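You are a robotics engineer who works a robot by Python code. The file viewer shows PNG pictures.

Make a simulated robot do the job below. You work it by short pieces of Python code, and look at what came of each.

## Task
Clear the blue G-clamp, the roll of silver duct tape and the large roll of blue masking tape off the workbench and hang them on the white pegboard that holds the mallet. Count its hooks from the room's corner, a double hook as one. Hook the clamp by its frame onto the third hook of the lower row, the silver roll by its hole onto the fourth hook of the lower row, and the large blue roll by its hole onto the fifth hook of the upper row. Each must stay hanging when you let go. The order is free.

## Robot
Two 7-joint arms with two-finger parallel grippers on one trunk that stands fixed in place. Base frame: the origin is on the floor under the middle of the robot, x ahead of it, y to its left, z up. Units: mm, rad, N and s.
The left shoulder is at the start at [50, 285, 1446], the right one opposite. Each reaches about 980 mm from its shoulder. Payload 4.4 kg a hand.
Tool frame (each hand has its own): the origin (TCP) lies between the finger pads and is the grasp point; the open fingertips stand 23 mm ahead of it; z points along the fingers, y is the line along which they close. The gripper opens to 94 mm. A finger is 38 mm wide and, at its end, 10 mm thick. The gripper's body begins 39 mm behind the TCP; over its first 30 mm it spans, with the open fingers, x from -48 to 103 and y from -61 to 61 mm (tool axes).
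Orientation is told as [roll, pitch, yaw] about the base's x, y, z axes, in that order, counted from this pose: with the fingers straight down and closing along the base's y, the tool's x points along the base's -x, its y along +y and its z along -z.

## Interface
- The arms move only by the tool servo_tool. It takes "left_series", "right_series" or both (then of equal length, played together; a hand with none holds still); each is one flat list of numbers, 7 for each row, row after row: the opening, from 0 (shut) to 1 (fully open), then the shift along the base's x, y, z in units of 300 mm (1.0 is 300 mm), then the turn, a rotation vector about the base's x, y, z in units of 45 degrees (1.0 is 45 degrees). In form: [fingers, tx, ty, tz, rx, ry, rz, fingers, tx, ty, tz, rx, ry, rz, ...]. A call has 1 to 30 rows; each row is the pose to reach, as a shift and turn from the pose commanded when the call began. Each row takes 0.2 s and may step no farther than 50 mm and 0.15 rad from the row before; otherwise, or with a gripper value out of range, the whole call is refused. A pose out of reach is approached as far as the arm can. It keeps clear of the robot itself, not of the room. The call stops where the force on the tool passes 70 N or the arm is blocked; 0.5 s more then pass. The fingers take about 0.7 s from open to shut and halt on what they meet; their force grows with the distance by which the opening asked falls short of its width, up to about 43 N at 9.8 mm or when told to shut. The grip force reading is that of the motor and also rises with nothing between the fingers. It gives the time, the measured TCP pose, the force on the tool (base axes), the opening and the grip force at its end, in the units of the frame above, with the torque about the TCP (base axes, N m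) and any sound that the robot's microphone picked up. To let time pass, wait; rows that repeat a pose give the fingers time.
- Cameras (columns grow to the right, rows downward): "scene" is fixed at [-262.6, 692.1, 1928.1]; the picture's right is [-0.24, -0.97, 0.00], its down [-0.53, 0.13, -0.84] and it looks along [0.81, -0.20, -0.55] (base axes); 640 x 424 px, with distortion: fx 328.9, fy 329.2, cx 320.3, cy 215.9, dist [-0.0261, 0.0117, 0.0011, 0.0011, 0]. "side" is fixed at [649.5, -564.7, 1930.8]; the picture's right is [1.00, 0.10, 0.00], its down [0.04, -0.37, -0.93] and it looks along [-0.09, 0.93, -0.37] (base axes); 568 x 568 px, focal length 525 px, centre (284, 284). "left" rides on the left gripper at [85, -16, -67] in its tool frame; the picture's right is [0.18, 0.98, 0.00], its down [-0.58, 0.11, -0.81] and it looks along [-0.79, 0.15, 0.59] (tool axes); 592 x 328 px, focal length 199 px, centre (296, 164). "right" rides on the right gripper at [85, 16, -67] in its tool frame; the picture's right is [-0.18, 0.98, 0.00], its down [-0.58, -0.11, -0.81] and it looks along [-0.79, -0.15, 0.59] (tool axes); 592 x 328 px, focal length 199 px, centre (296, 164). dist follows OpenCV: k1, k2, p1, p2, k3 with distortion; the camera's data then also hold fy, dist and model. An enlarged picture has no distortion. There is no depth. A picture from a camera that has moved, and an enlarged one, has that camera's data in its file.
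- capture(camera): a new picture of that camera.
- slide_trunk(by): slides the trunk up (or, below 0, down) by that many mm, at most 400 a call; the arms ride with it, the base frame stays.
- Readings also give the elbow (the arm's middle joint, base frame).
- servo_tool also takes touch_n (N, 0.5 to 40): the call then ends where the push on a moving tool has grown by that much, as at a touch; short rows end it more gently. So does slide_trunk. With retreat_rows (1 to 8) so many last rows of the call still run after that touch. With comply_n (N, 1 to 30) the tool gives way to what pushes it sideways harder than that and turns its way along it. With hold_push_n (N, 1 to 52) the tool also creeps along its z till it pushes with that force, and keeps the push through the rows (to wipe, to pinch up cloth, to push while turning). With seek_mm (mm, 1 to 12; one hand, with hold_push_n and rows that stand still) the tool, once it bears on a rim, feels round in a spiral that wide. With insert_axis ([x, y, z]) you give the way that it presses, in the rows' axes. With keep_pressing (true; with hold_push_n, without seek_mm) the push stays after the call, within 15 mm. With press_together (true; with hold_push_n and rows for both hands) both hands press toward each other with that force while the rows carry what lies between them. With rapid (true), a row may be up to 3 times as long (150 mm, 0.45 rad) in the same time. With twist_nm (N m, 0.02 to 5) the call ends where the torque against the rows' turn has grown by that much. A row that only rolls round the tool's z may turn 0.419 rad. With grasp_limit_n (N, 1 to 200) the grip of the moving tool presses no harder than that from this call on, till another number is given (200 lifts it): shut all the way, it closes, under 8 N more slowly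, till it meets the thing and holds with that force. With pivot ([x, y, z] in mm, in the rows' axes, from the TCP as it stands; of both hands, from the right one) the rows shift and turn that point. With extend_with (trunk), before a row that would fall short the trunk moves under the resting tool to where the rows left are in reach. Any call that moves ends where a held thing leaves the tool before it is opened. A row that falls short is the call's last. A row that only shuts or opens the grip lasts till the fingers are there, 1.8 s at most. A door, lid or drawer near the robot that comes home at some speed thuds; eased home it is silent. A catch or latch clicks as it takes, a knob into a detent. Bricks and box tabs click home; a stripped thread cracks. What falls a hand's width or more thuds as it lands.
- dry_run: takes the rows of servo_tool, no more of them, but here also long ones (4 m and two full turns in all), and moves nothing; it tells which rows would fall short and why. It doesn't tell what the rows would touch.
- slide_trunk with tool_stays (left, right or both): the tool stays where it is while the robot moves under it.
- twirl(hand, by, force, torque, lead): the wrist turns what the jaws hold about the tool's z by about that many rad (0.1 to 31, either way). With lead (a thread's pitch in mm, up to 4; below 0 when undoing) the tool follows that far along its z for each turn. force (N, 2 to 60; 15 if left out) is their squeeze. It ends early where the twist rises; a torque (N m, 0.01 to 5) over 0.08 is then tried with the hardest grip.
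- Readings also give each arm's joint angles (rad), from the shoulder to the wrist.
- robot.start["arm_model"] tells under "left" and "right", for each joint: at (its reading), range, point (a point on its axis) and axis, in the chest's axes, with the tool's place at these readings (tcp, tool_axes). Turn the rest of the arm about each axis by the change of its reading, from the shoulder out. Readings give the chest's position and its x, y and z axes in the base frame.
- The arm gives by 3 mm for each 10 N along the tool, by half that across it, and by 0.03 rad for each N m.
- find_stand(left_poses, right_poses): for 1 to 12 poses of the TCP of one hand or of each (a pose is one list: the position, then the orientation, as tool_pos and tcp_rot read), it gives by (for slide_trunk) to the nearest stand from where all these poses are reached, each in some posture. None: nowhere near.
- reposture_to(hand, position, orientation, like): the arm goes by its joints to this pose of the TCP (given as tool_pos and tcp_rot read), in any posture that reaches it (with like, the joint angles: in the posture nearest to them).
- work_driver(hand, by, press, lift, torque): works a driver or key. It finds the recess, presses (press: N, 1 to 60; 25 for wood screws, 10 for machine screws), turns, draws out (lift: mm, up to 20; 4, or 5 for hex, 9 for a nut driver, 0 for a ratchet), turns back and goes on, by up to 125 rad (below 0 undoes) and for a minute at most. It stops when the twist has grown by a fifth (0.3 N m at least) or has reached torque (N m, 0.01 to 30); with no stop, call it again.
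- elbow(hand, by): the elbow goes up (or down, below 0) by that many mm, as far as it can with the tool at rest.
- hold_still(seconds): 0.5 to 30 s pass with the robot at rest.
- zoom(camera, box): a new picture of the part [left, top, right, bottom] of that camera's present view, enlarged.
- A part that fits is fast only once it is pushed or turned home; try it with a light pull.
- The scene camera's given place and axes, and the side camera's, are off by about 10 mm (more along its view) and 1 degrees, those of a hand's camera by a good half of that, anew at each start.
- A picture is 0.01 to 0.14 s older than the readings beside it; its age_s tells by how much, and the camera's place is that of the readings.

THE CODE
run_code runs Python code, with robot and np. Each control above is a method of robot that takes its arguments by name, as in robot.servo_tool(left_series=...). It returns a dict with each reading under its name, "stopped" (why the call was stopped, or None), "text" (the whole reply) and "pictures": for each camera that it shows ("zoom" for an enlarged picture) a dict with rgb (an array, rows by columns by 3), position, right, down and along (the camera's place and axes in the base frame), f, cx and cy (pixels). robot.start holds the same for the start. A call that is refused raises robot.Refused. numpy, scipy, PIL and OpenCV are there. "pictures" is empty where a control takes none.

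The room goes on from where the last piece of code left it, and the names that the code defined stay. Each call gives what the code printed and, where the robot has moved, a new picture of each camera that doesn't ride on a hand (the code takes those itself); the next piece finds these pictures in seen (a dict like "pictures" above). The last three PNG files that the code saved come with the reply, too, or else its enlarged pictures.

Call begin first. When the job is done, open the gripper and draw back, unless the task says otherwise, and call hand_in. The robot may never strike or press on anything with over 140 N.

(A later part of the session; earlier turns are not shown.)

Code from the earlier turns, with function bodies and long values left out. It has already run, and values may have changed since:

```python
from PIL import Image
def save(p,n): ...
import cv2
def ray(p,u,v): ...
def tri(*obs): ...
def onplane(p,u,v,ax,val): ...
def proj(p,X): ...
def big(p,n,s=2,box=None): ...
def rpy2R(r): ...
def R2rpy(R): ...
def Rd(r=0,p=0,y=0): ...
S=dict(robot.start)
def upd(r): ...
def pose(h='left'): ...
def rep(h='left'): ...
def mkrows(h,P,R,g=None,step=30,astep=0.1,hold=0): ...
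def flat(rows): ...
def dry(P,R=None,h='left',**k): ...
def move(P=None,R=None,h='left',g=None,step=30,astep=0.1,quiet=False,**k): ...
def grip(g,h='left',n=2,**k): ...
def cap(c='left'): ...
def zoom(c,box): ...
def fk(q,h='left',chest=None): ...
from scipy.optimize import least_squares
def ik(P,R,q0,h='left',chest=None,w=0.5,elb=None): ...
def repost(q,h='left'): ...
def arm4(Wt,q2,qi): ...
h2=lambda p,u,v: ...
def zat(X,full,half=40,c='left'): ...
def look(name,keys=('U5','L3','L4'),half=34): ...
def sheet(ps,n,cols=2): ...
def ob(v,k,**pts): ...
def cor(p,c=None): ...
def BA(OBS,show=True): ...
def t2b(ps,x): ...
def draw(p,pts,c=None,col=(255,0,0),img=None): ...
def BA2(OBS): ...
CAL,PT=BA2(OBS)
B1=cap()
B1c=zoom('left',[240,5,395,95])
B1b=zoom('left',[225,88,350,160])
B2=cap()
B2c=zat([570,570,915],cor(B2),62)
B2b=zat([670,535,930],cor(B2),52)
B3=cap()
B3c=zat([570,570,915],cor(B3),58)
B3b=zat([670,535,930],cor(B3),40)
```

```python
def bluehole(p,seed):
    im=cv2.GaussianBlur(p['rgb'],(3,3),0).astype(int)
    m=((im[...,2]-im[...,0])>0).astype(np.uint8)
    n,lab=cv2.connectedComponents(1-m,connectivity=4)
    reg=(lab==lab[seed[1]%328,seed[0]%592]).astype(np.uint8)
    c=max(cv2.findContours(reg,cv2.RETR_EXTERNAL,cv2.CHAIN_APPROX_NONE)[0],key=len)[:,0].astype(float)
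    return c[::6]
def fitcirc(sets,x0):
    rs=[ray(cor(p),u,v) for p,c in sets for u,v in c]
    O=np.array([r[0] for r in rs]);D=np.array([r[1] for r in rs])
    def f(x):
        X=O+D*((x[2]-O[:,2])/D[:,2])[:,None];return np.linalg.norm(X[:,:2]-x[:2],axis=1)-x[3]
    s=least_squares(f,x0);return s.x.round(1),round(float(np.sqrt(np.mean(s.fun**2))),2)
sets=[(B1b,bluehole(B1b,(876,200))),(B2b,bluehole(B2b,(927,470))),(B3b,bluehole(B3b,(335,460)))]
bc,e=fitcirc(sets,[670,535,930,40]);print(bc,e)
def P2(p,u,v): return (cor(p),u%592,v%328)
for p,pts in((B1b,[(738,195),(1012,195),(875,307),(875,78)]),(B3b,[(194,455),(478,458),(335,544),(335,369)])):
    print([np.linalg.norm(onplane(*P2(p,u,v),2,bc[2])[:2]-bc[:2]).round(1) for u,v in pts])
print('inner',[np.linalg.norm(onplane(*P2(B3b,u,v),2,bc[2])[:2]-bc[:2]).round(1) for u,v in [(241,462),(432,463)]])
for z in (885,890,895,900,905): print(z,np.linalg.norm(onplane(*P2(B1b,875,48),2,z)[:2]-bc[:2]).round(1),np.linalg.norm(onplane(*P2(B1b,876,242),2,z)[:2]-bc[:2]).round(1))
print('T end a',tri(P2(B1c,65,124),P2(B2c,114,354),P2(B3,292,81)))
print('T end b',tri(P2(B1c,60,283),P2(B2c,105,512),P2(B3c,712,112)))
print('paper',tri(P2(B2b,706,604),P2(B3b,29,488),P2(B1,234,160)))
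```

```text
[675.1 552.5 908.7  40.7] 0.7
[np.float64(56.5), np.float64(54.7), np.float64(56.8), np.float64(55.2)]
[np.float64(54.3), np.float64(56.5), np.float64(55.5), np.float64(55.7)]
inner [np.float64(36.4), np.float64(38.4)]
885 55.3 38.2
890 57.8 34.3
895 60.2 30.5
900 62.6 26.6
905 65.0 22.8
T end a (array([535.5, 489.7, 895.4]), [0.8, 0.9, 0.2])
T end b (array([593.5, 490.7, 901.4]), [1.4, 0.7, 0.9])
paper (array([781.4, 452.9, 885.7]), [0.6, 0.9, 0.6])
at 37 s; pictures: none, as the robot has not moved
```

```python
def ortho(p,z,xr,yr,s=4,grid=10):
    p=cor(p)
    xs=np.arange(xr[1],xr[0],-1/s);ys=np.arange(yr[1],yr[0],-1/s)
    X,Y=np.meshgrid(xs,ys,indexing='ij');Q=np.stack([X,Y,np.full_like(X,z)],-1)-p['position']
    d=Q@p['along'];u=p['cx']+p['f']*(Q@p['right'])/d;v=p['cy']+p['f']*(Q@p['down'])/d
    im=cv2.remap(p['rgb'],u.astype(np.float32),v.astype(np.float32),cv2.INTER_CUBIC)
    im=np.clip(im*1.4,0,255).astype(np.uint8);ov=im.copy()
    for x in range(xr[0],xr[1],grid):
        r=int((xr[1]-x)*s);cv2.line(ov,(0,r),(im.shape[1],r),(255,255,255),1);cv2.putText(im,str(x),(2,r-2),0,0.35,(255,255,0),1)
    for y in range(yr[0],yr[1],grid):
        c=int((yr[1]-y)*s);cv2.line(ov,(c,0),(c,im.shape[0]),(255,255,255),1);cv2.putText(im,str(y),(c+1,10),0,0.35,(255,255,0),1)
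    return cv2.addWeighted(im,0.8,ov,0.2,0)
Image.fromarray(np.vstack([ortho(p,895,(490,600),(470,680),5) for p in (B1c,B2c)])).save('b.png')
dry([330,430,1080],Rd(0,20,10))
move([430,450,1080],Rd(0,15,15))
move([320,440,1080],Rd(0,20,10))
C1=cap();C1s=zat([350,480,930],cor(C1),55);sheet([C1,C1s],'a.png')
```

```text
every row is in reach
t 38.2 stop None pos [432.7, 450.9, 1082.1] rpy [-0.3 15.1 14.9] F [0.1, 0.2, -0.4] M [0.0, -0.01, 0.03] w 93.9 gf 0.1 
   q [1.655, -0.4, 2.218, 1.916, 1.431, 1.066, 2.019] elb [440.5, 136.6, 1469.2] chest [0.5, 0.9, 1447.0]
t 39.5 stop None pos [318.8, 439.4, 1077.4] rpy [ 0.1 19.8 10.3] F [0.2, 0.3, 0.4] M [-0.01, -0.01, 0.0] w 93.9 gf 0.1 
   q [1.717, -0.344, 2.382, 2.159, 1.47, 0.871, 1.728] elb [448.3, 155.5, 1492.0] chest [-0.7, -0.3, 1448.7]
at 40 s; pictures: scene, side, b.png, a.png
```

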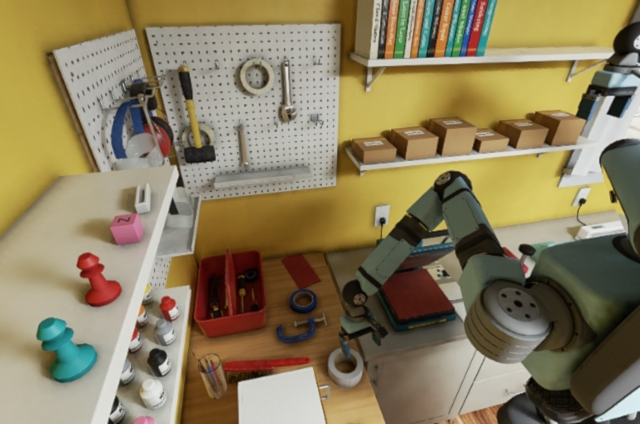

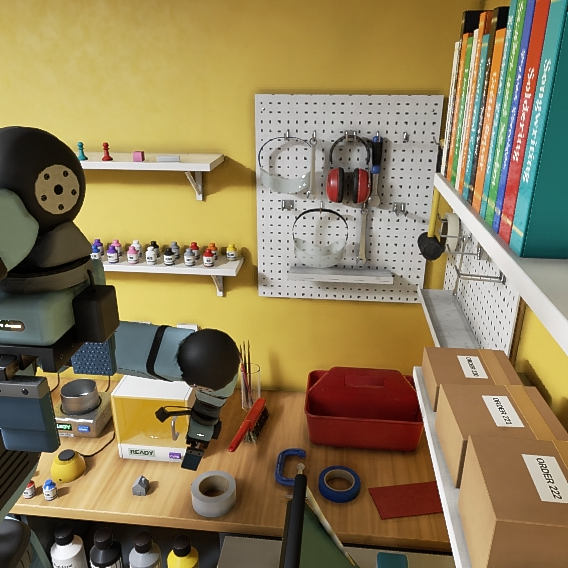

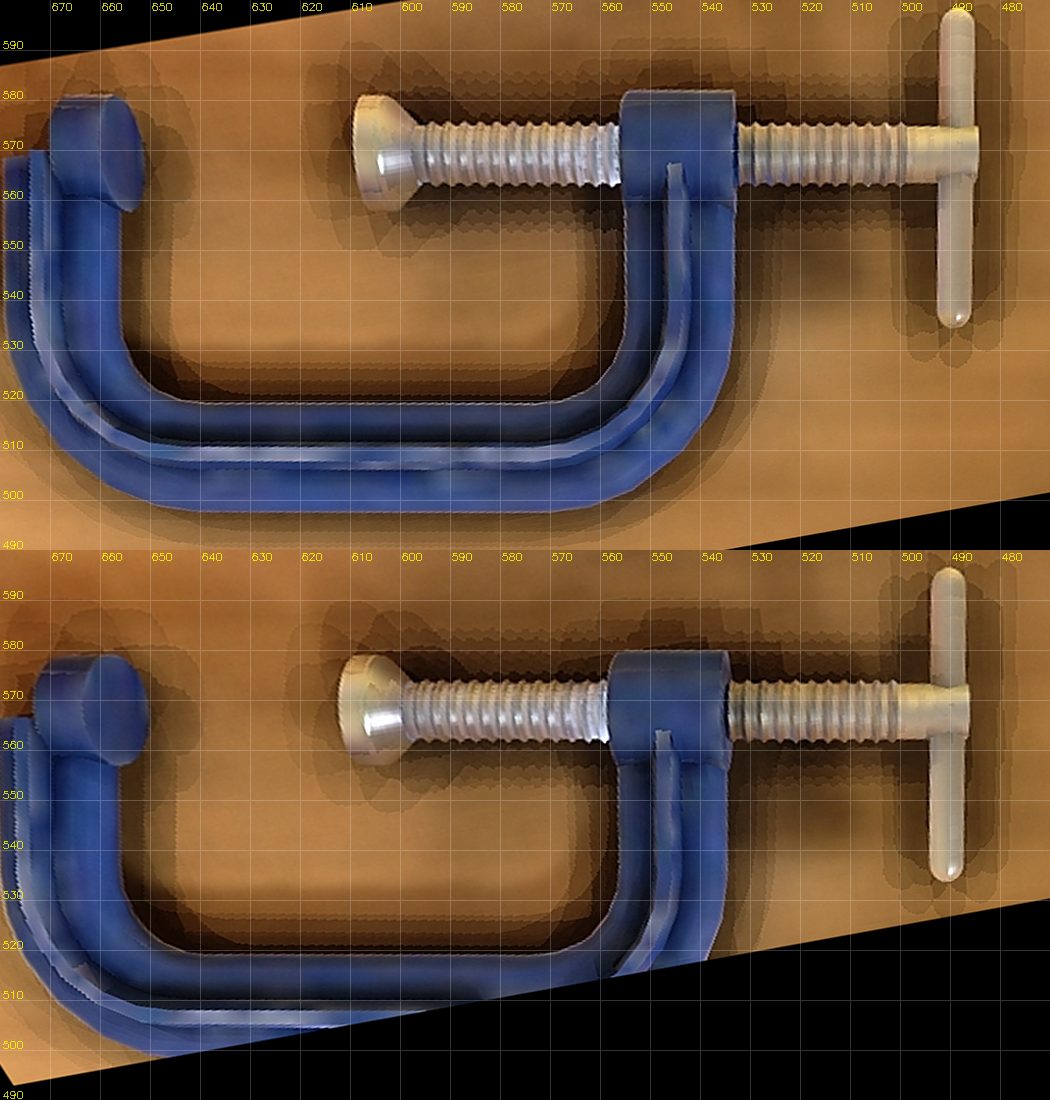

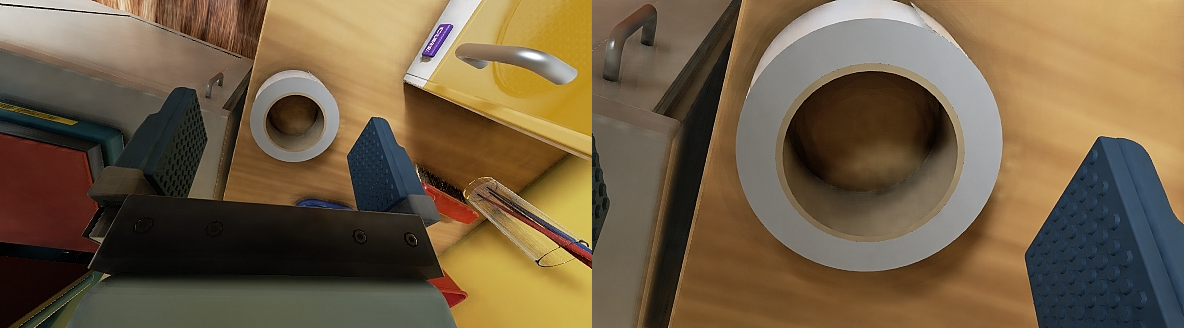

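```python
move([290,470,1030],Rd(0,0,0))
C2=cap();C2s=zat([350,480,930],cor(C2),58);sheet([C2,C2s],'a.png')
```

```text
t 40.8 stop None pos [288.8, 470.6, 1029.4] rpy [ 0.2  0.1 -0.2] F [0.0, -0.2, -0.3] M [0.0, 0.02, 0.03] w 93.9 gf 0.0 
   q [1.6, -0.206, 2.419, 2.239, 2.155, 0.92, 0.918] elb [468.7, 208.8, 1439.3] chest [0.1, 1.7, 1444.0]
at 41 s; pictures: scene, side, a.png
```

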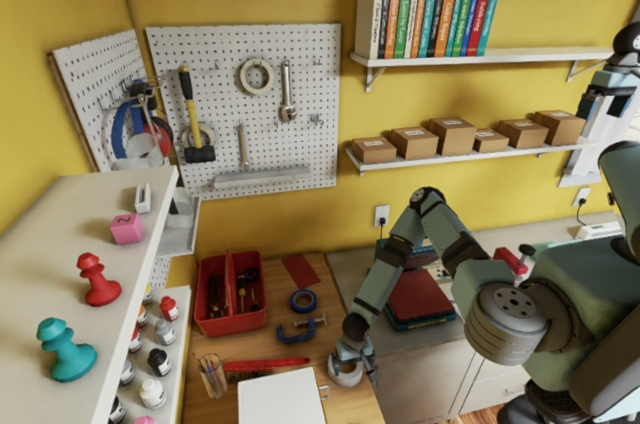

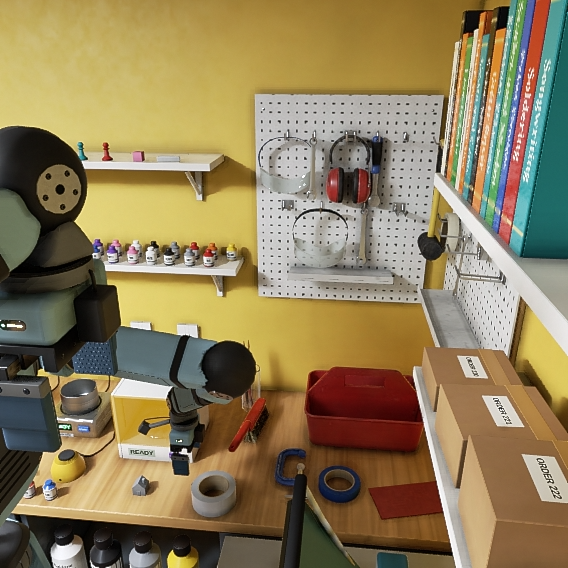

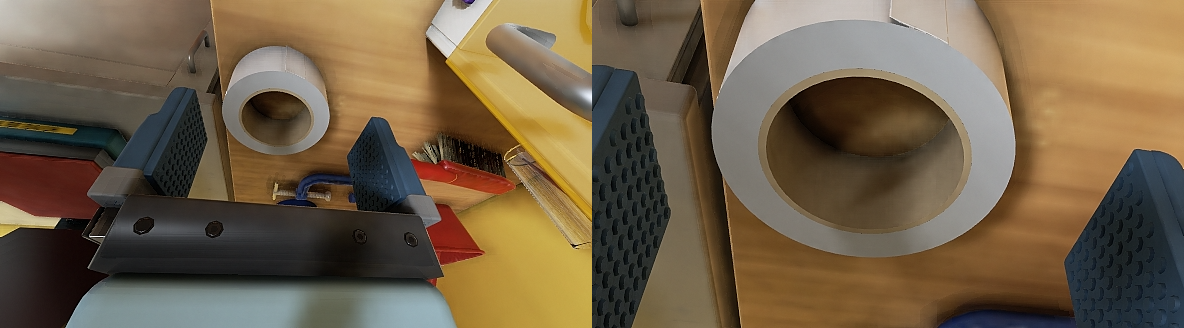

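```python
def greyring(p,seed):
    im=cv2.GaussianBlur(p['rgb'],(3,3),0).astype(int)
    m=((im[...,0]-im[...,2])<30)&(im[...,2]>70)
    n,lab=cv2.connectedComponents((~m).astype(np.uint8),connectivity=4)
    reg=(lab==lab[seed[1]%328,seed[0]%592]).astype(np.uint8)
    c=max(cv2.findContours(reg,cv2.RETR_EXTERNAL,cv2.CHAIN_APPROX_NONE)[0],key=len)[:,0].astype(float)
    return c[::6]
sv,e=fitcirc([(C1s,greyring(C1s,(870,150))),(C2s,greyring(C2s,(865,150)))],[350,480,930,40]);print(sv,e)
print([np.linalg.norm(onplane(*P2(C1s,u,v),2,sv[2])[:2]-sv[:2]).round(1) for u,v in [(736,145),(1002,145),(868,271),(868,18),(783,153),(957,153)]])
for z in (880,885,890): print(z,np.linalg.norm(onplane(*P2(C2s,880,157),2,z)[:2]-sv[:2]).round(1),np.linalg.norm(onplane(*P2(C2,275,46),2,z)[:2]-sv[:2]).round(1))
q=np.array(S['left_joint angles'])
print(ik(np.array([sv[0],sv[1]-47,925]),Rd(),q))
for P_ in ([860,390,1545],[860,480,1545],[880,480,1750],[870,620,1520]):
    print(ik(np.array(P_,float),Rd(0,-90,0),np.array([1.8,-0.2,1.5,1.3,1.6,0.8,1.6])))
```

```text
[350.8 471.  929.1  40.8] 0.36
[np.float64(56.9), np.float64(58.3), np.float64(58.2), np.float64(57.4), np.float64(37.2), np.float64(38.5)]
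880 39.4 57.0
885 35.1 59.1
890 30.8 61.3
(array([ 1.472, -0.285,  2.536,  1.971,  2.219,  0.751,  1.115]), 0.0, array([ 453.,  180., 1388.]))
(array([ 2.128, -0.371,  2.254,  1.356,  2.822,  0.755,  1.16 ]), 0.0, array([ 394.,  149., 1643.]))
(array([ 1.928, -0.299,  1.91 ,  1.272,  2.832,  0.897,  1.434]), 0.0, array([ 434.,  181., 1580.]))
(array([ 2.133, -0.149,  1.885,  0.876,  2.348,  0.717,  1.871]), 0.0, array([ 407.,  243., 1662.]))
(array([1.896, 0.031, 1.986, 0.986, 2.748, 0.916, 1.381]), 0.0, array([ 450.,  318., 1570.]))
at 41 s; pictures: none, as the robot has not moved
```

```python
print('handle bottom bend',tri(P2(C1,462,50),P2(C2,494,37)))
print('box corner bottom',tri(P2(C1,405,78),P2(C2,427,35)))
print('tote corner',tri(P2(B1,770/2,205/2),P2(B2,850/2,230/2)))
print([onplane(*P2(B2,u/2,v/2),2,885) for u,v in ((850,230),(810,280))],[onplane(*P2(B1,u/2,v/2),2,885) for u,v in ((770,205),(670,390))])
Rg=Rd(0,0,15);Pg=np.array([sv[0],sv[1],0])+47.5*Rg[:,1]+[0,0,926]
print(Pg);dry(Pg,Rg)
```

```text
handle bottom bend (array([222.7, 563.1, 995.5]), [1.5, 1.5])
box corner bottom (array([253.6, 595.5, 897.1]), [0.3, 0.3])
tote corner (array([588.6, 709.5, 907.3]), [1.4, 1.4])
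[array([592.8, 727.1, 885. ]), array([633.9, 716.9, 885. ])] [array([599.1, 724.3, 885. ]), array([877.2, 719.7, 885. ])]
[338.506 516.881 926.   ]
every row is in reach
at 41 s; pictures: scene, side
```

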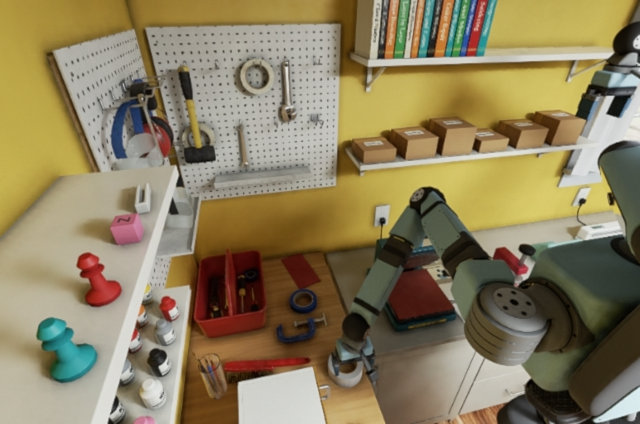

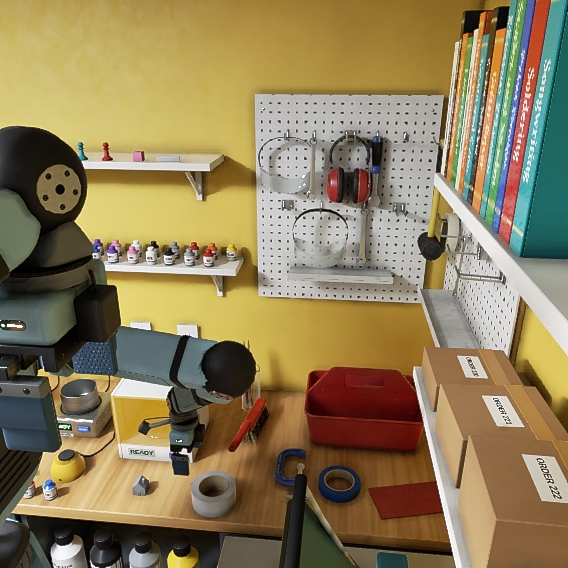

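```python
Pg=np.array([sv[0],sv[1],0])+45*Rg[:,1]+[0,0,926]
move(Pg+[0,0,90],Rg,g=0.52)
move(Pg+[0,0,42],Rg,step=15)
G=cap();big(G,'l.png')
save(zoom('side',[150,410,280,540]),'a.png')
```

```text
t 42.0 stop None pos [341.5, 513.6, 1017.2] rpy [ 0.1  0.2 15.1] F [0.7, 0.7, 0.3] M [-0.02, 0.0, 0.01] w 48.7 gf 0.0 
   q [1.611, -0.127, 2.386, 2.061, 1.984, 0.852, 1.333] elb [468.3, 247.1, 1447.6] chest [2.0, 0.4, 1444.3]
t 43.3 stop None pos [337.2, 513.3, 968.8] rpy [-0.2 -0.2 15. ] F [0.3, 0.5, -0.3] M [0.01, -0.01, 0.01] w 48.7 gf 0.0 
   q [1.478, -0.143, 2.381, 1.983, 2.082, 0.89, 1.339] elb [466.5, 240.4, 1389.9] chest [0.9, 1.0, 1444.4]
at 43 s; pictures: scene, side, l.png, a.png
```

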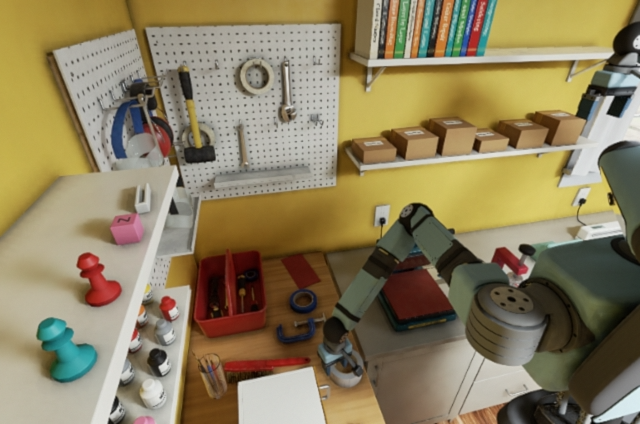

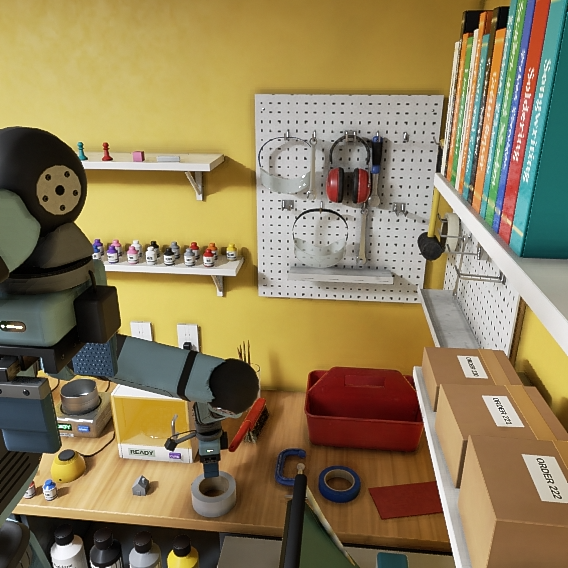

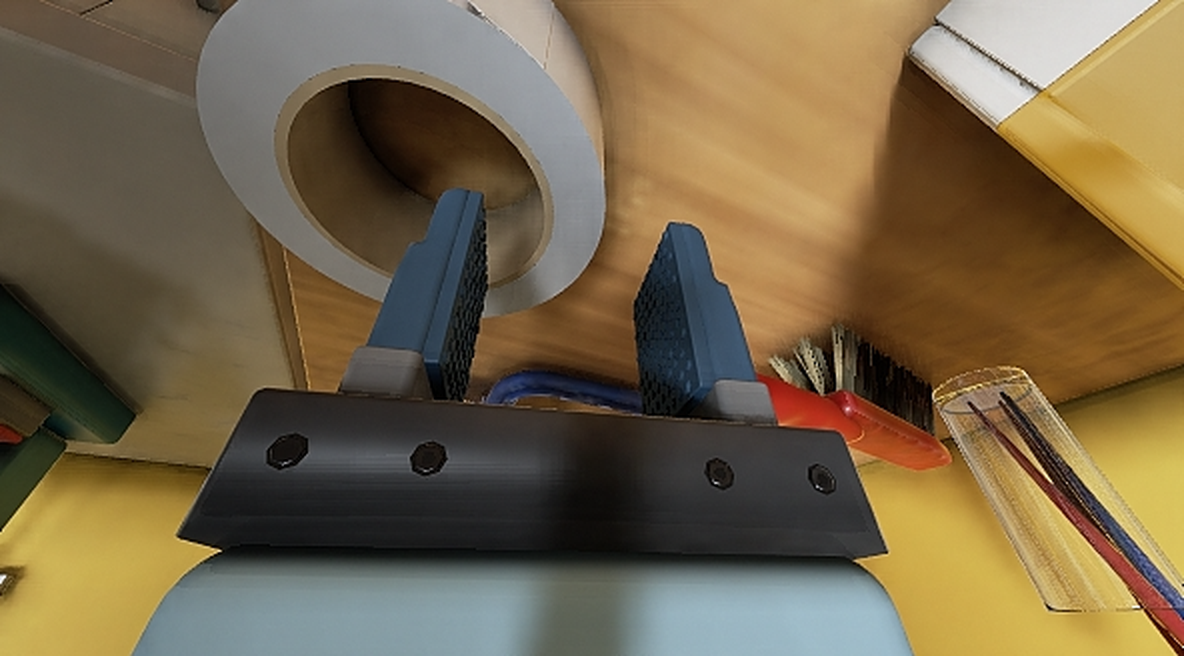

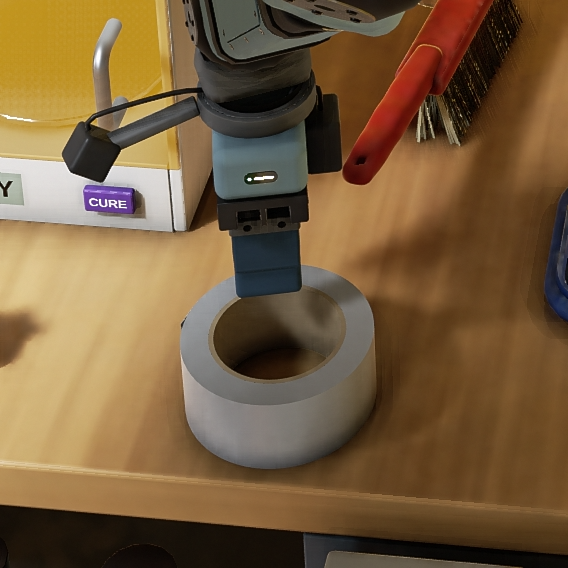

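```python
pts=[(275,150),(380,64),(553,215),(500,287),(320,238),(470,98)]
s3,e=fitcirc([(C1s,greyring(C1s,(870,150))[::6]),(C2s,greyring(C2s,(865,150))[::6]),(G,np.array(pts*2)/2-0.25)],sv);print(s3,e)
print([np.linalg.norm(onplane(cor(G),u/2,v/2,2,sv[2])[:2]-sv[:2]).round(1) for u,v in pts])
r=move(Pg,Rg,step=10,touch_n=6)
if not r['stopped']:
    grip(0.0,n=5)
    G1=cap();big(G1,'l.png')
    move(Pg+[0,0,60],Rg,step=12)
    upd(robot.hold_still(seconds=0.6));rep()
    G2=cap();big(G2,'a.png')
```

```text
[350.1 470.5 929.9  40.7] 0.68
[np.float64(41.7), np.float64(42.5), np.float64(39.8), np.float64(39.2), np.float64(42.2), np.float64(41.1)]
t 45.4 stop None pos [340.1, 515.4, 922.9] rpy [ 0.   0.3 15.1] F [-0.5, -0.4, 0.0] M [0.03, 0.01, -0.03] w 48.7 gf 0.1 
   q [1.374, -0.143, 2.386, 1.876, 2.121, 0.874, 1.384] elb [457.9, 233.6, 1348.8] chest [-0.8, -1.1, 1445.8]
t 47.0 stop None pos [340.2, 515.4, 923.0] rpy [ 0.   0.3 15.1] F [0.0, 0.3, -0.3] M [-0.12, -0.03, -0.05] w 23.0 gf 42.9 
   q [1.375, -0.143, 2.386, 1.878, 2.121, 0.874, 1.384] elb [457.9, 233.6, 1348.8] chest [-0.6, -1.0, 1445.7]
t 48.6 stop None pos [338.9, 513.4, 985.2] rpy [ 0.1 -0.2 15. ] F [1.3, 0.1, -1.7] M [0.08, 0.03, -0.01] w 23.0 gf 43.1 
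   q [1.485, -0.18, 2.34, 2.012, 2.066, 0.925, 1.367] elb [464.5, 224.0, 1398.7] chest [-0.6, -1.0, 1445.7]
t 49.2 stop None pos [338.7, 513.4, 984.7] rpy [ 0.1 -0.2 15. ] F [0.2, 0.0, -2.3] M [0.11, 0.04, -0.03] w 23.0 gf 43.1 
   q [1.484, -0.18, 2.34, 2.011, 2.066, 0.925, 1.367] elb [464.5, 224.0, 1398.7] chest [-0.5, -0.9, 1445.7]
at 49 s; pictures: scene, side, l.png, a.png
```

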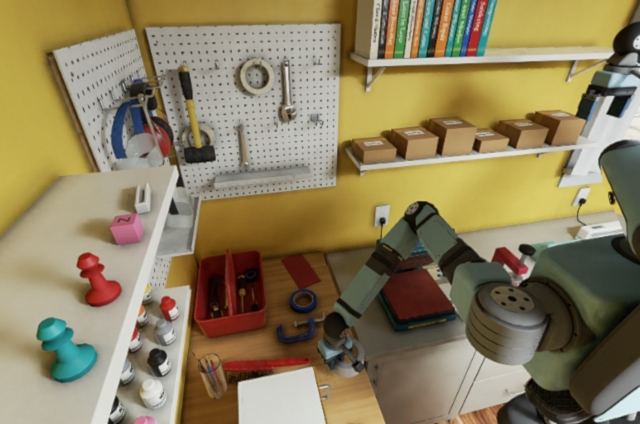

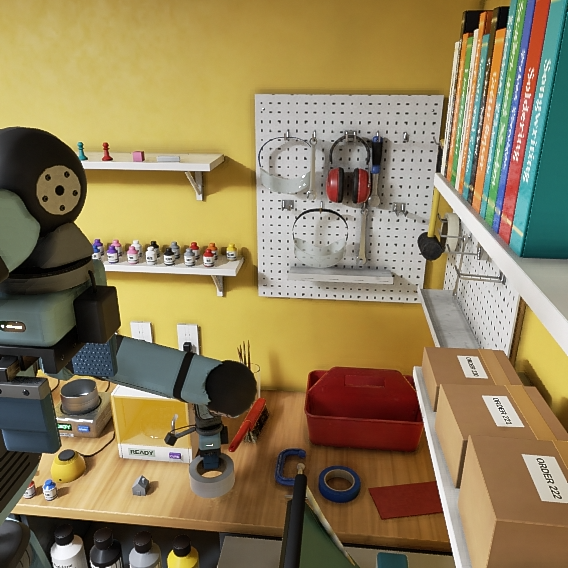

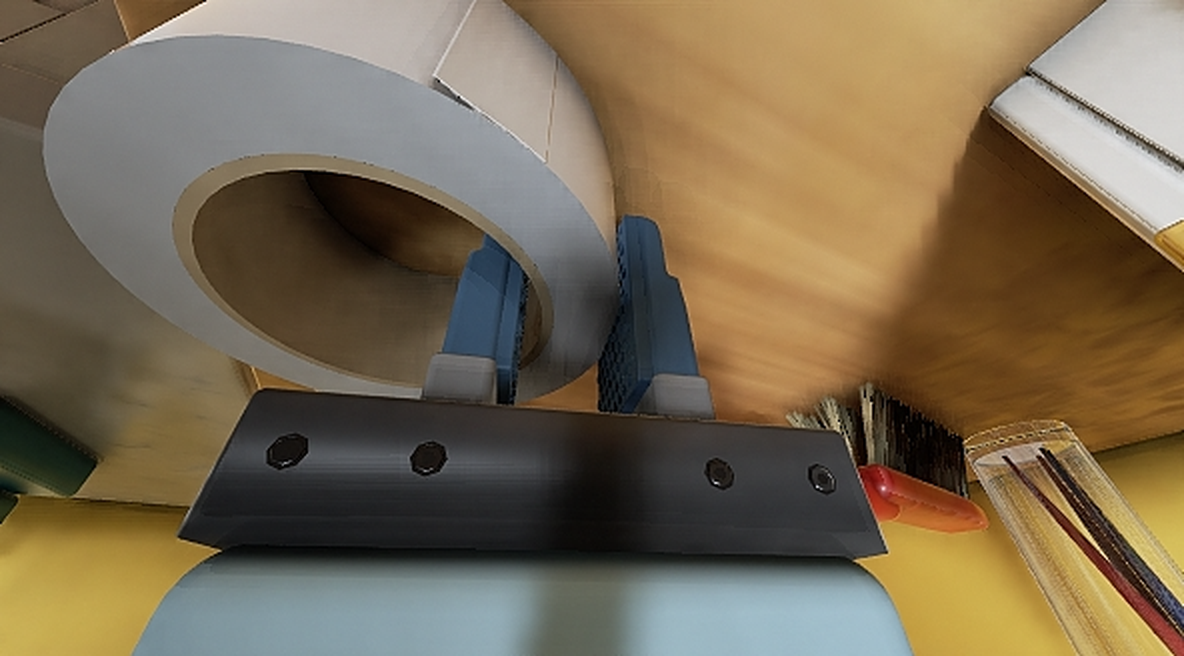

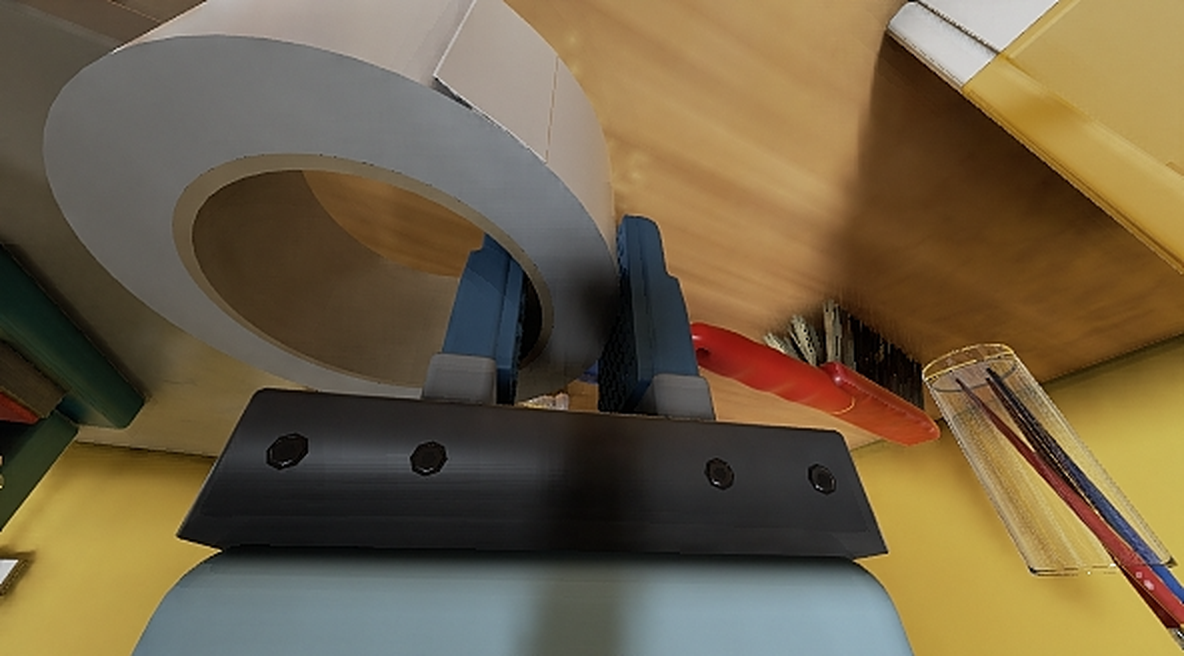

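```python
def tcam(p,ps):
    q=cor(p);P,R=ps;o=dict(q)
    o['position']=R.T@(q['position']-P)
    for k in('right','down','along'):o[k]=R.T@q[k]
    return o
def fit_in_tool(p,ps,groups,x0):
    t=tcam(p,ps)
    def f(x):
        r=[]
        for rad,dz,pts in groups:
            for u,v in pts:
                o,d=ray(t,u,v);X=o+d*(x[2]+dz-o[2])/d[2];r.append(np.linalg.norm(X[:2]-x[:2])-rad)
        return r
    s=least_squares(f,x0);print(s.x.round(1),np.round(s.fun,1));return s.x
hh=lambda L:np.array(L)/2-0.25
rc=fit_in_tool(G2,pose(),[(40.8,0,hh([(173,215),(290,153),(420,183),(553,315),(260,339),(535,360)])),(57.5,0,hh([(44,135),(200,35),(430,83),(130,278),(560,180)]))],[0,-45,-7])
move([400,500,1150],Rd(0,-5,10))
dry([620,490,1400],Rd(0,-50,0))
move([620,490,1400],Rd(0,-50,0))
dry([760,485,1553],Rd(0,-90,0))
```

```text
[  3.5 -43.2  -5.2] [ 0.6  0.3 -0.4 -0.5  1.7  0.4  0.3  0.2  0.7 -2.6 -0.3]
t 50.8 stop None pos [402.8, 501.0, 1152.4] rpy [ 0.1 -4.8  9.8] F [-0.3, -0.1, -1.8] M [0.08, 0.06, -0.01] w 23.0 gf 42.9 
   q [1.799, -0.326, 2.182, 2.157, 1.784, 1.012, 1.463] elb [448.5, 166.9, 1528.2] chest [-0.8, 1.2, 1449.5]
every row is in reach
t 53.6 stop None pos [616.8, 490.8, 1397.5] rpy [ -0.6 -50.1   0.3] F [0.1, -0.6, -2.3] M [0.1, 0.02, -0.03] w 23.0 gf 42.8 
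   q [2.258, -0.339, 2.21, 1.958, 2.063, 1.028, 1.325] elb [369.7, 163.8, 1692.7] chest [0.3, 0.3, 1446.2]
every row is in reach
at 54 s; pictures: scene, side
```

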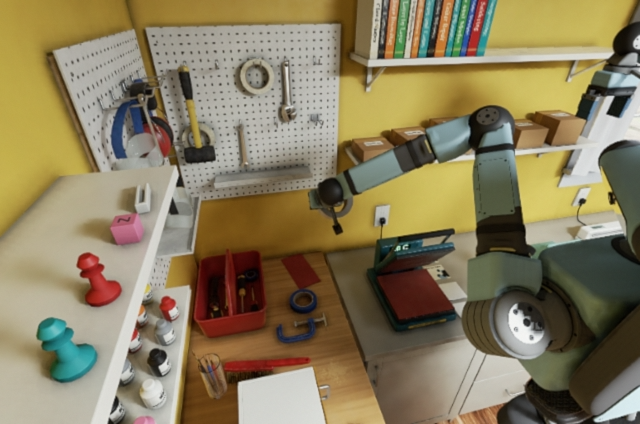

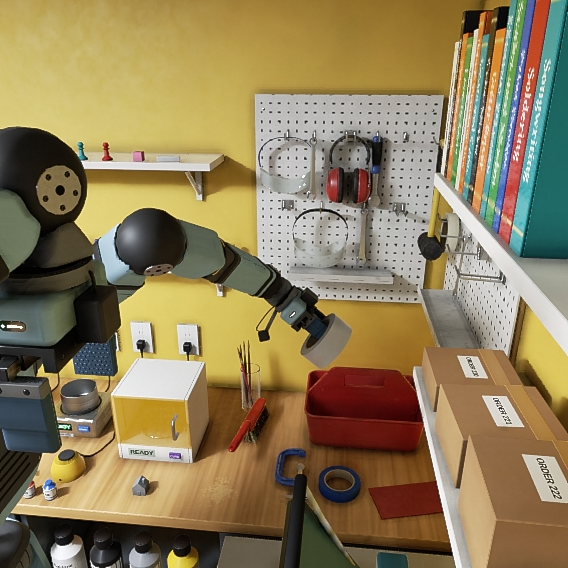

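```python
RH=Rd(0,-90,0)
move([760,483,1558],RH)
move([822,483,1558],RH,step=15)
H=cap();big(H,'l.png')
save(zoom('side',[370,200,520,350]),'a.png')
save(zoom('scene',[255,70,375,170]),'b.png')
print(pose()[1])
```

```text
t 55.8 stop None pos [760.7, 478.8, 1558.5] rpy [ 88.8 -89.7 -88.9] F [0.2, 0.1, -1.9] M [0.1, 0.01, -0.02] w 23.0 gf 42.3 
   q [2.251, -0.3, 2.227, 1.623, 2.707, 1.018, 1.131] elb [372.7, 178.1, 1691.3] chest [0.9, 0.3, 1444.6]
t 57.3 stop None pos [822.0, 487.0, 1557.8] rpy [ -3.8 -89.8   4.4] F [-0.2, 0.2, -3.5] M [0.09, 0.06, 0.03] w 23.0 gf 43.1 
   q [2.171, -0.234, 2.225, 1.407, 2.702, 0.895, 1.176] elb [398.3, 203.0, 1667.1] chest [1.0, 0.4, 1444.6]
[[-0.003 -0.009  1.   ]
 [-0.     1.     0.009]
 [-1.    -0.    -0.003]]
at 57 s; pictures: scene, side, l.png, a.png, b.png
```

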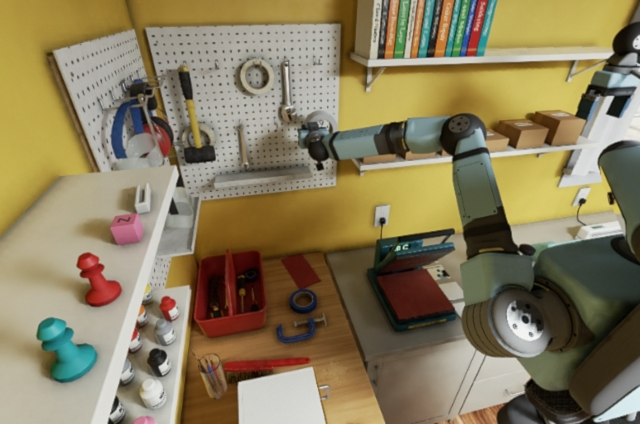

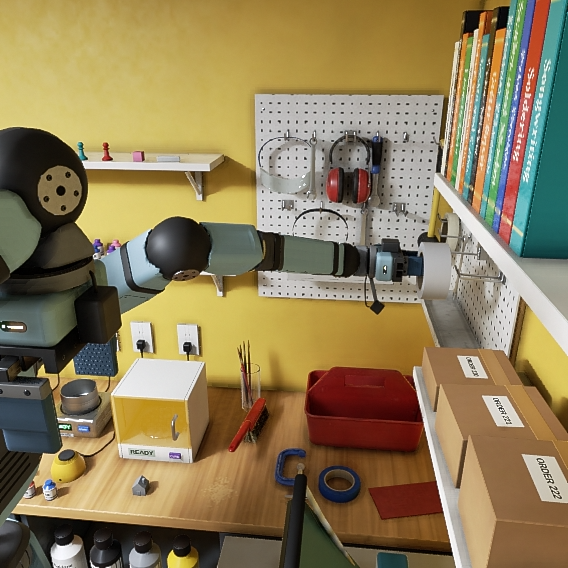

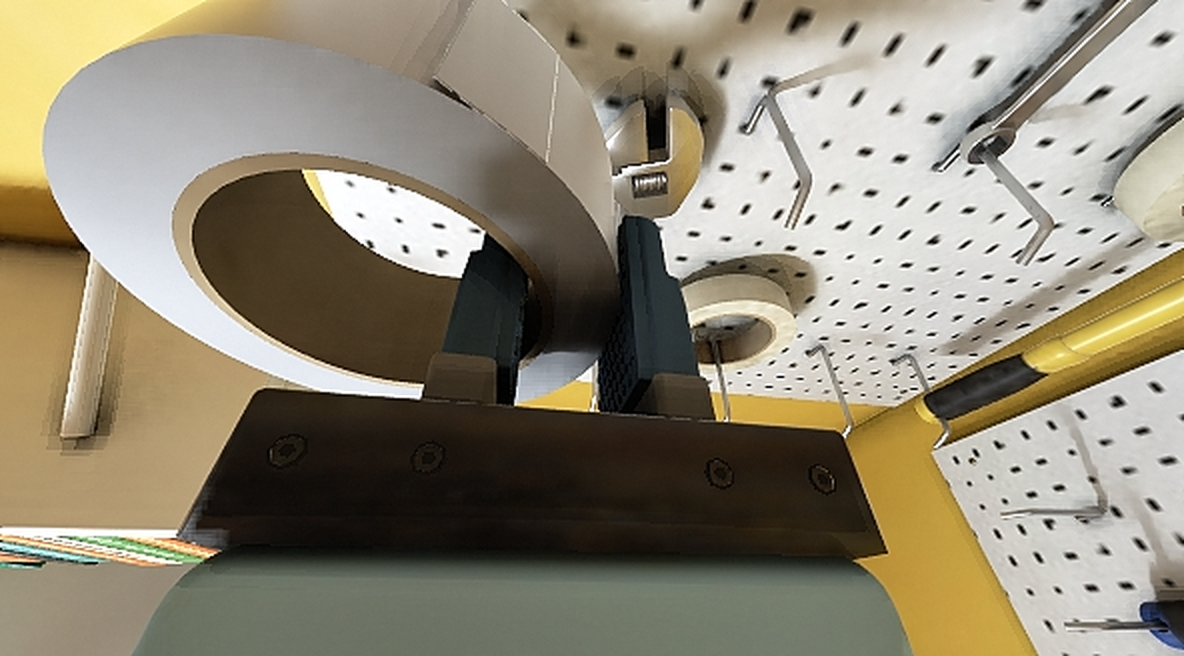

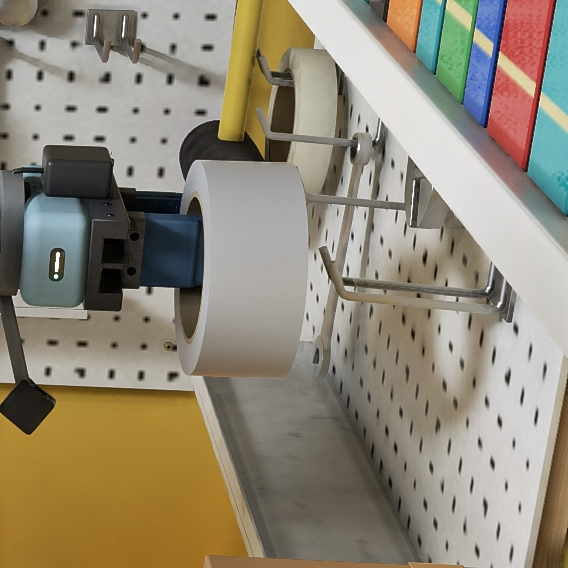

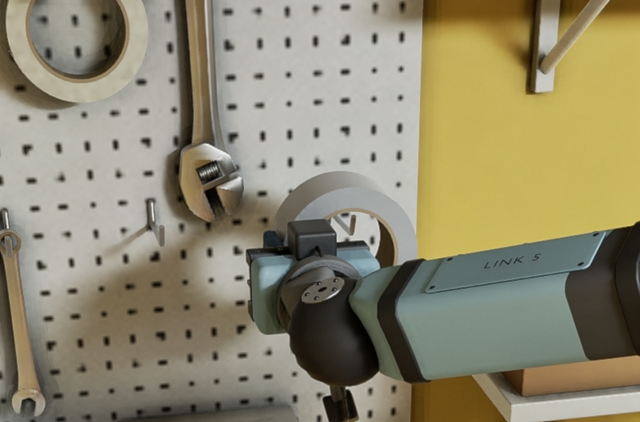

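```python
for n in('L3tip','L3bend','L3top'):print(n,proj(cor(H),PT[n])*2)
def rep(h='left'):
    P,R=pose(h)
    print('t',S['time'],'stop',S['stopped'],'pos',P,'z',R[:,2].round(3),'y',R[:,1].round(3),'F',S[h+'_contact_force'],'M',S[h+'_moment'],'w',S[h+'_gripper_width'],'gf',S[h+'_finger_force'],'\n   q',S[h+'_joint angles'],'elb',S[h+'_elbow'])
move([832,483,1558],RH,step=10,touch_n=4)
r=move([872,483,1558],RH,step=8,touch_n=4)
H=cap();big(H,'l.png')
save(zoom('side',[370,200,520,350]),'a.png')
```

```text
L3tip [789.556 230.956]
L3bend [807.599 184.215]
L3top [747.227 134.317]
t 58.9 stop None pos [ 830.   482.8 1560.4] z [ 1.    -0.002  0.004] y [0.002 1.    0.001] F [0.2, -0.2, -2.1] M [0.12, 0.06, -0.01] w 23.0 gf 42.8 
   q [2.168, -0.223, 2.239, 1.375, 2.704, 0.88, 1.168] elb [399.4, 207.6, 1668.7]
t 61.0 stop None pos [ 872.3  484.  1557.6] z [ 1.    -0.006 -0.001] y [ 0.006  1.    -0.005] F [-0.2, -0.7, -1.2] M [0.07, 0.05, -0.02] w 23.0 gf 43.2 
   q [2.107, -0.173, 2.241, 1.206, 2.688, 0.787, 1.208] elb [413.9, 229.1, 1651.1]
at 61 s; pictures: scene, side, l.png, a.png
```

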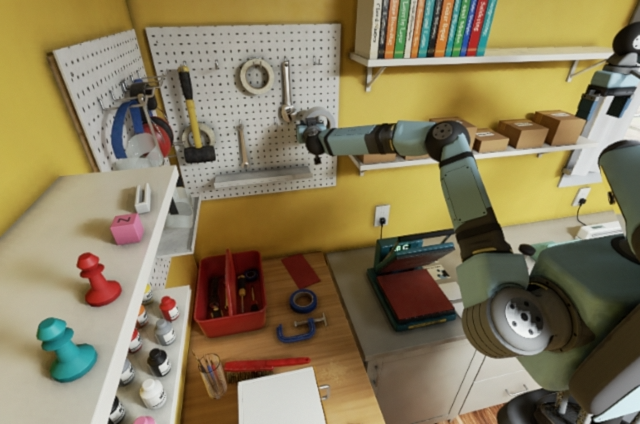

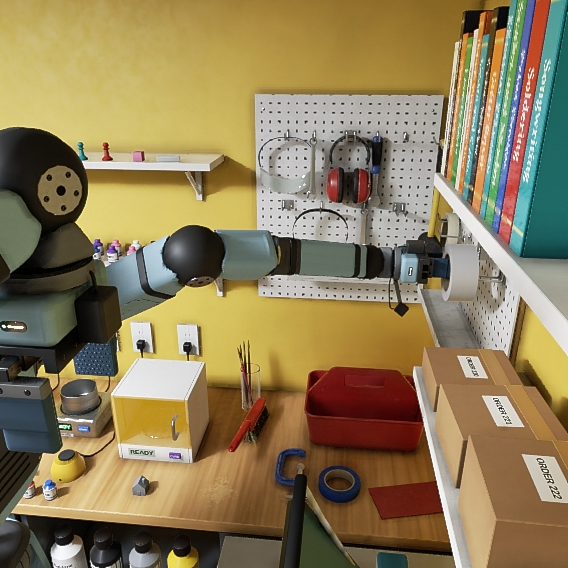

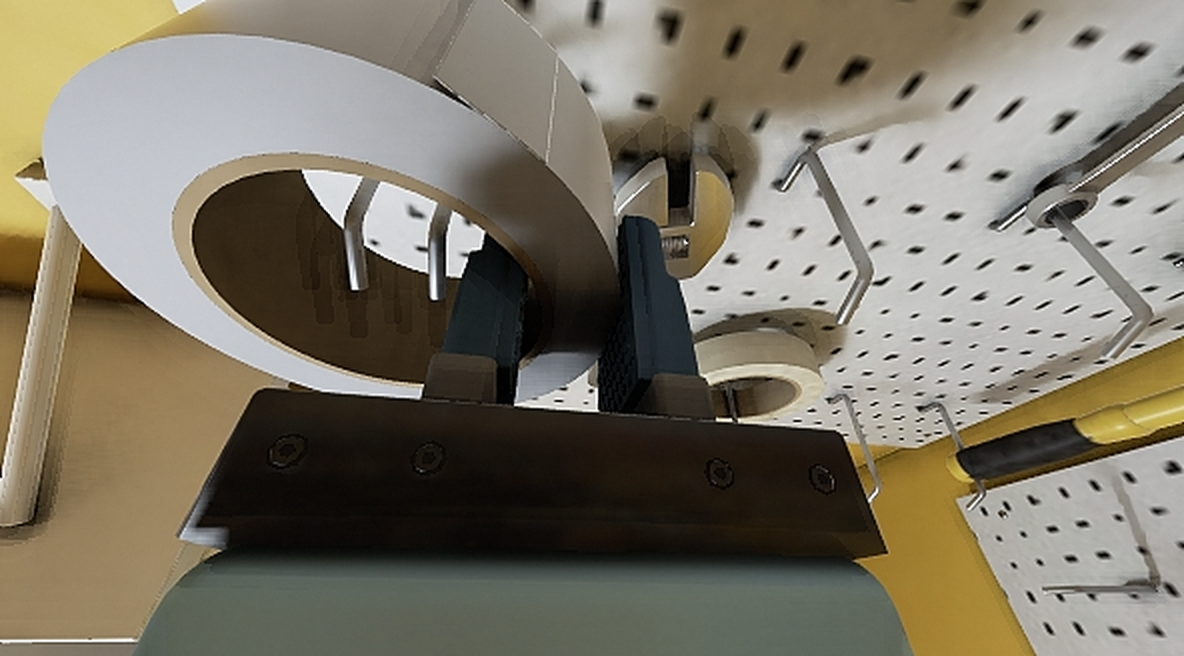

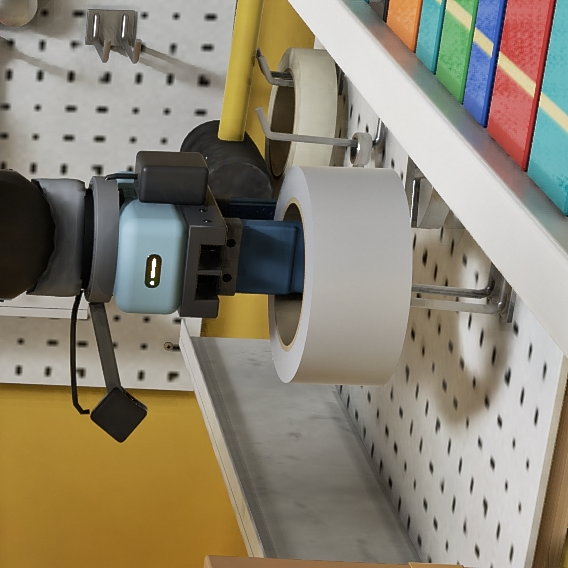

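```python
r=move([908,484,1555],RH,step=8,touch_n=4)
if not r['stopped']:
    r=move([908,480,1532],RH,step=6,touch_n=3)
    upd(robot.hold_still(seconds=0.6));rep()
H=cap();big(H,'l.png')
save(zoom('side',[400,210,520,330]),'a.png')
```

```text
t 63.1 stop None pos [ 909.2  482.9 1556.4] z [ 1.    -0.003 -0.003] y [ 0.003  1.    -0.002] F [0.4, -0.2, -2.4] M [0.12, 0.05, -0.02] w 23.0 gf 43.0 
   q [2.046, -0.122, 2.241, 1.038, 2.665, 0.698, 1.248] elb [428.0, 250.3, 1625.0]
t 64.7 stop None pos [ 907.3  479.2 1530. ] z [ 1.     0.002 -0.   ] y [-0.002  1.     0.001] F [1.0, -0.7, -2.3] M [0.15, 0.05, 0.0] w 23.0 gf 42.8 
   q [2.019, -0.14, 2.239, 1.072, 2.735, 0.721, 1.192] elb [431.0, 243.8, 1615.3]
t 65.3 stop None pos [ 907.4  479.1 1529.7] z [ 1.     0.004 -0.001] y [-0.004  1.     0.003] F [0.7, -0.9, -1.7] M [0.1, 0.07, 0.02] w 23.0 gf 42.5 
   q [2.019, -0.14, 2.239, 1.072, 2.735, 0.721, 1.192] elb [431.0, 243.8, 1615.3]
at 65 s; pictures: scene, side, l.png, a.png
```

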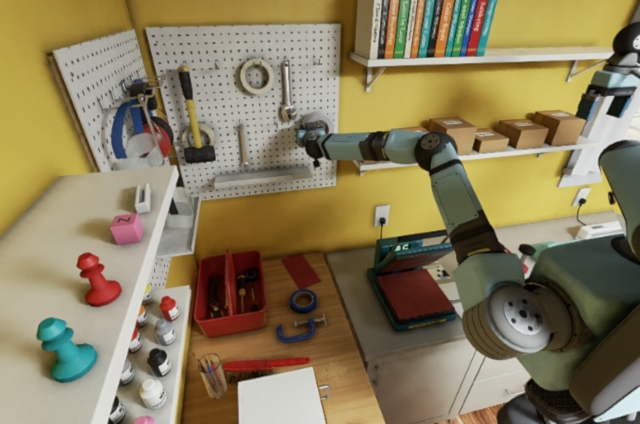

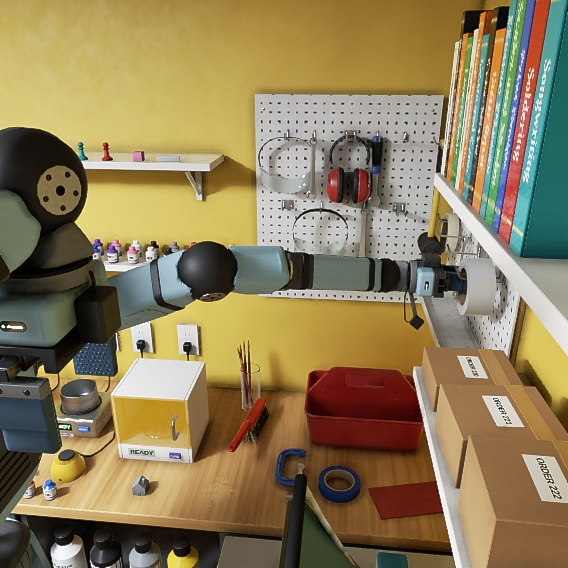

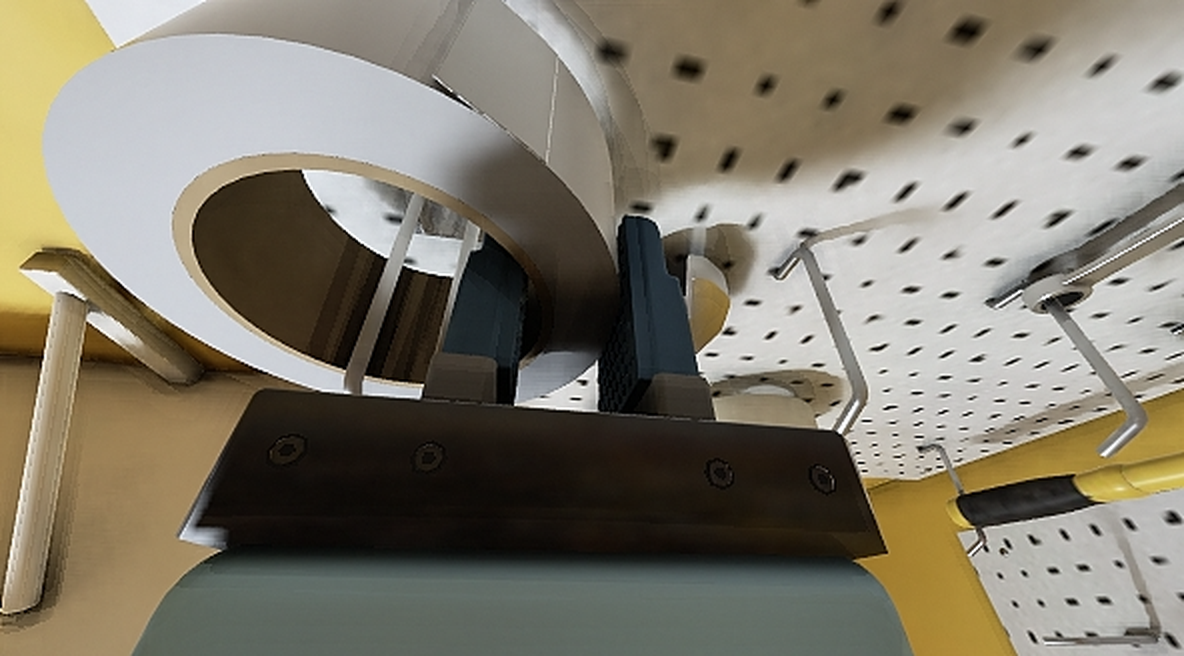

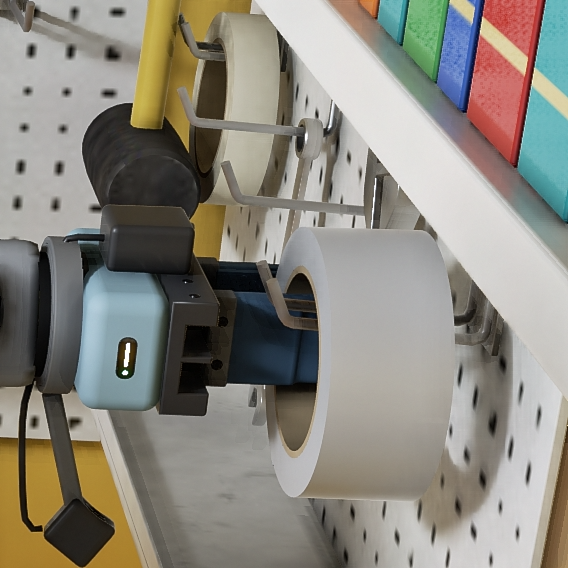

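```python
r=move([908,479,1512],RH,step=2,touch_n=2)
upd(robot.hold_still(seconds=0.6));rep()
H=cap();big(H,'l.png')
save(zoom('side',[400,210,520,330]),'a.png')
```

```text
t 67.6 stop stopped in row 9 (left hand): the force on the tool changed by as much as was asked; the commanded pose now lies on the row's line, as far along as the tool got pos [ 908.3  479.  1518.3] z [ 1.     0.003 -0.001] y [-0.003  1.     0.001] F [-0.2, 1.0, -1.6] M [-0.04, 0.05, 0.04] w 23.0 gf 43.0 
   q [2.002, -0.14, 2.239, 1.07, 2.758, 0.726, 1.176] elb [433.5, 243.1, 1609.2]
t 68.2 stop None pos [ 906.4  478.4 1517.8] z [ 1.     0.002 -0.   ] y [-0.002  1.     0.001] F [0.1, -0.3, -1.8] M [0.08, 0.03, -0.01] w 23.0 gf 43.0 
   q [2.002, -0.14, 2.239, 1.073, 2.759, 0.728, 1.175] elb [433.5, 243.1, 1609.2]
at 68 s; pictures: scene, side, l.png, a.png
```

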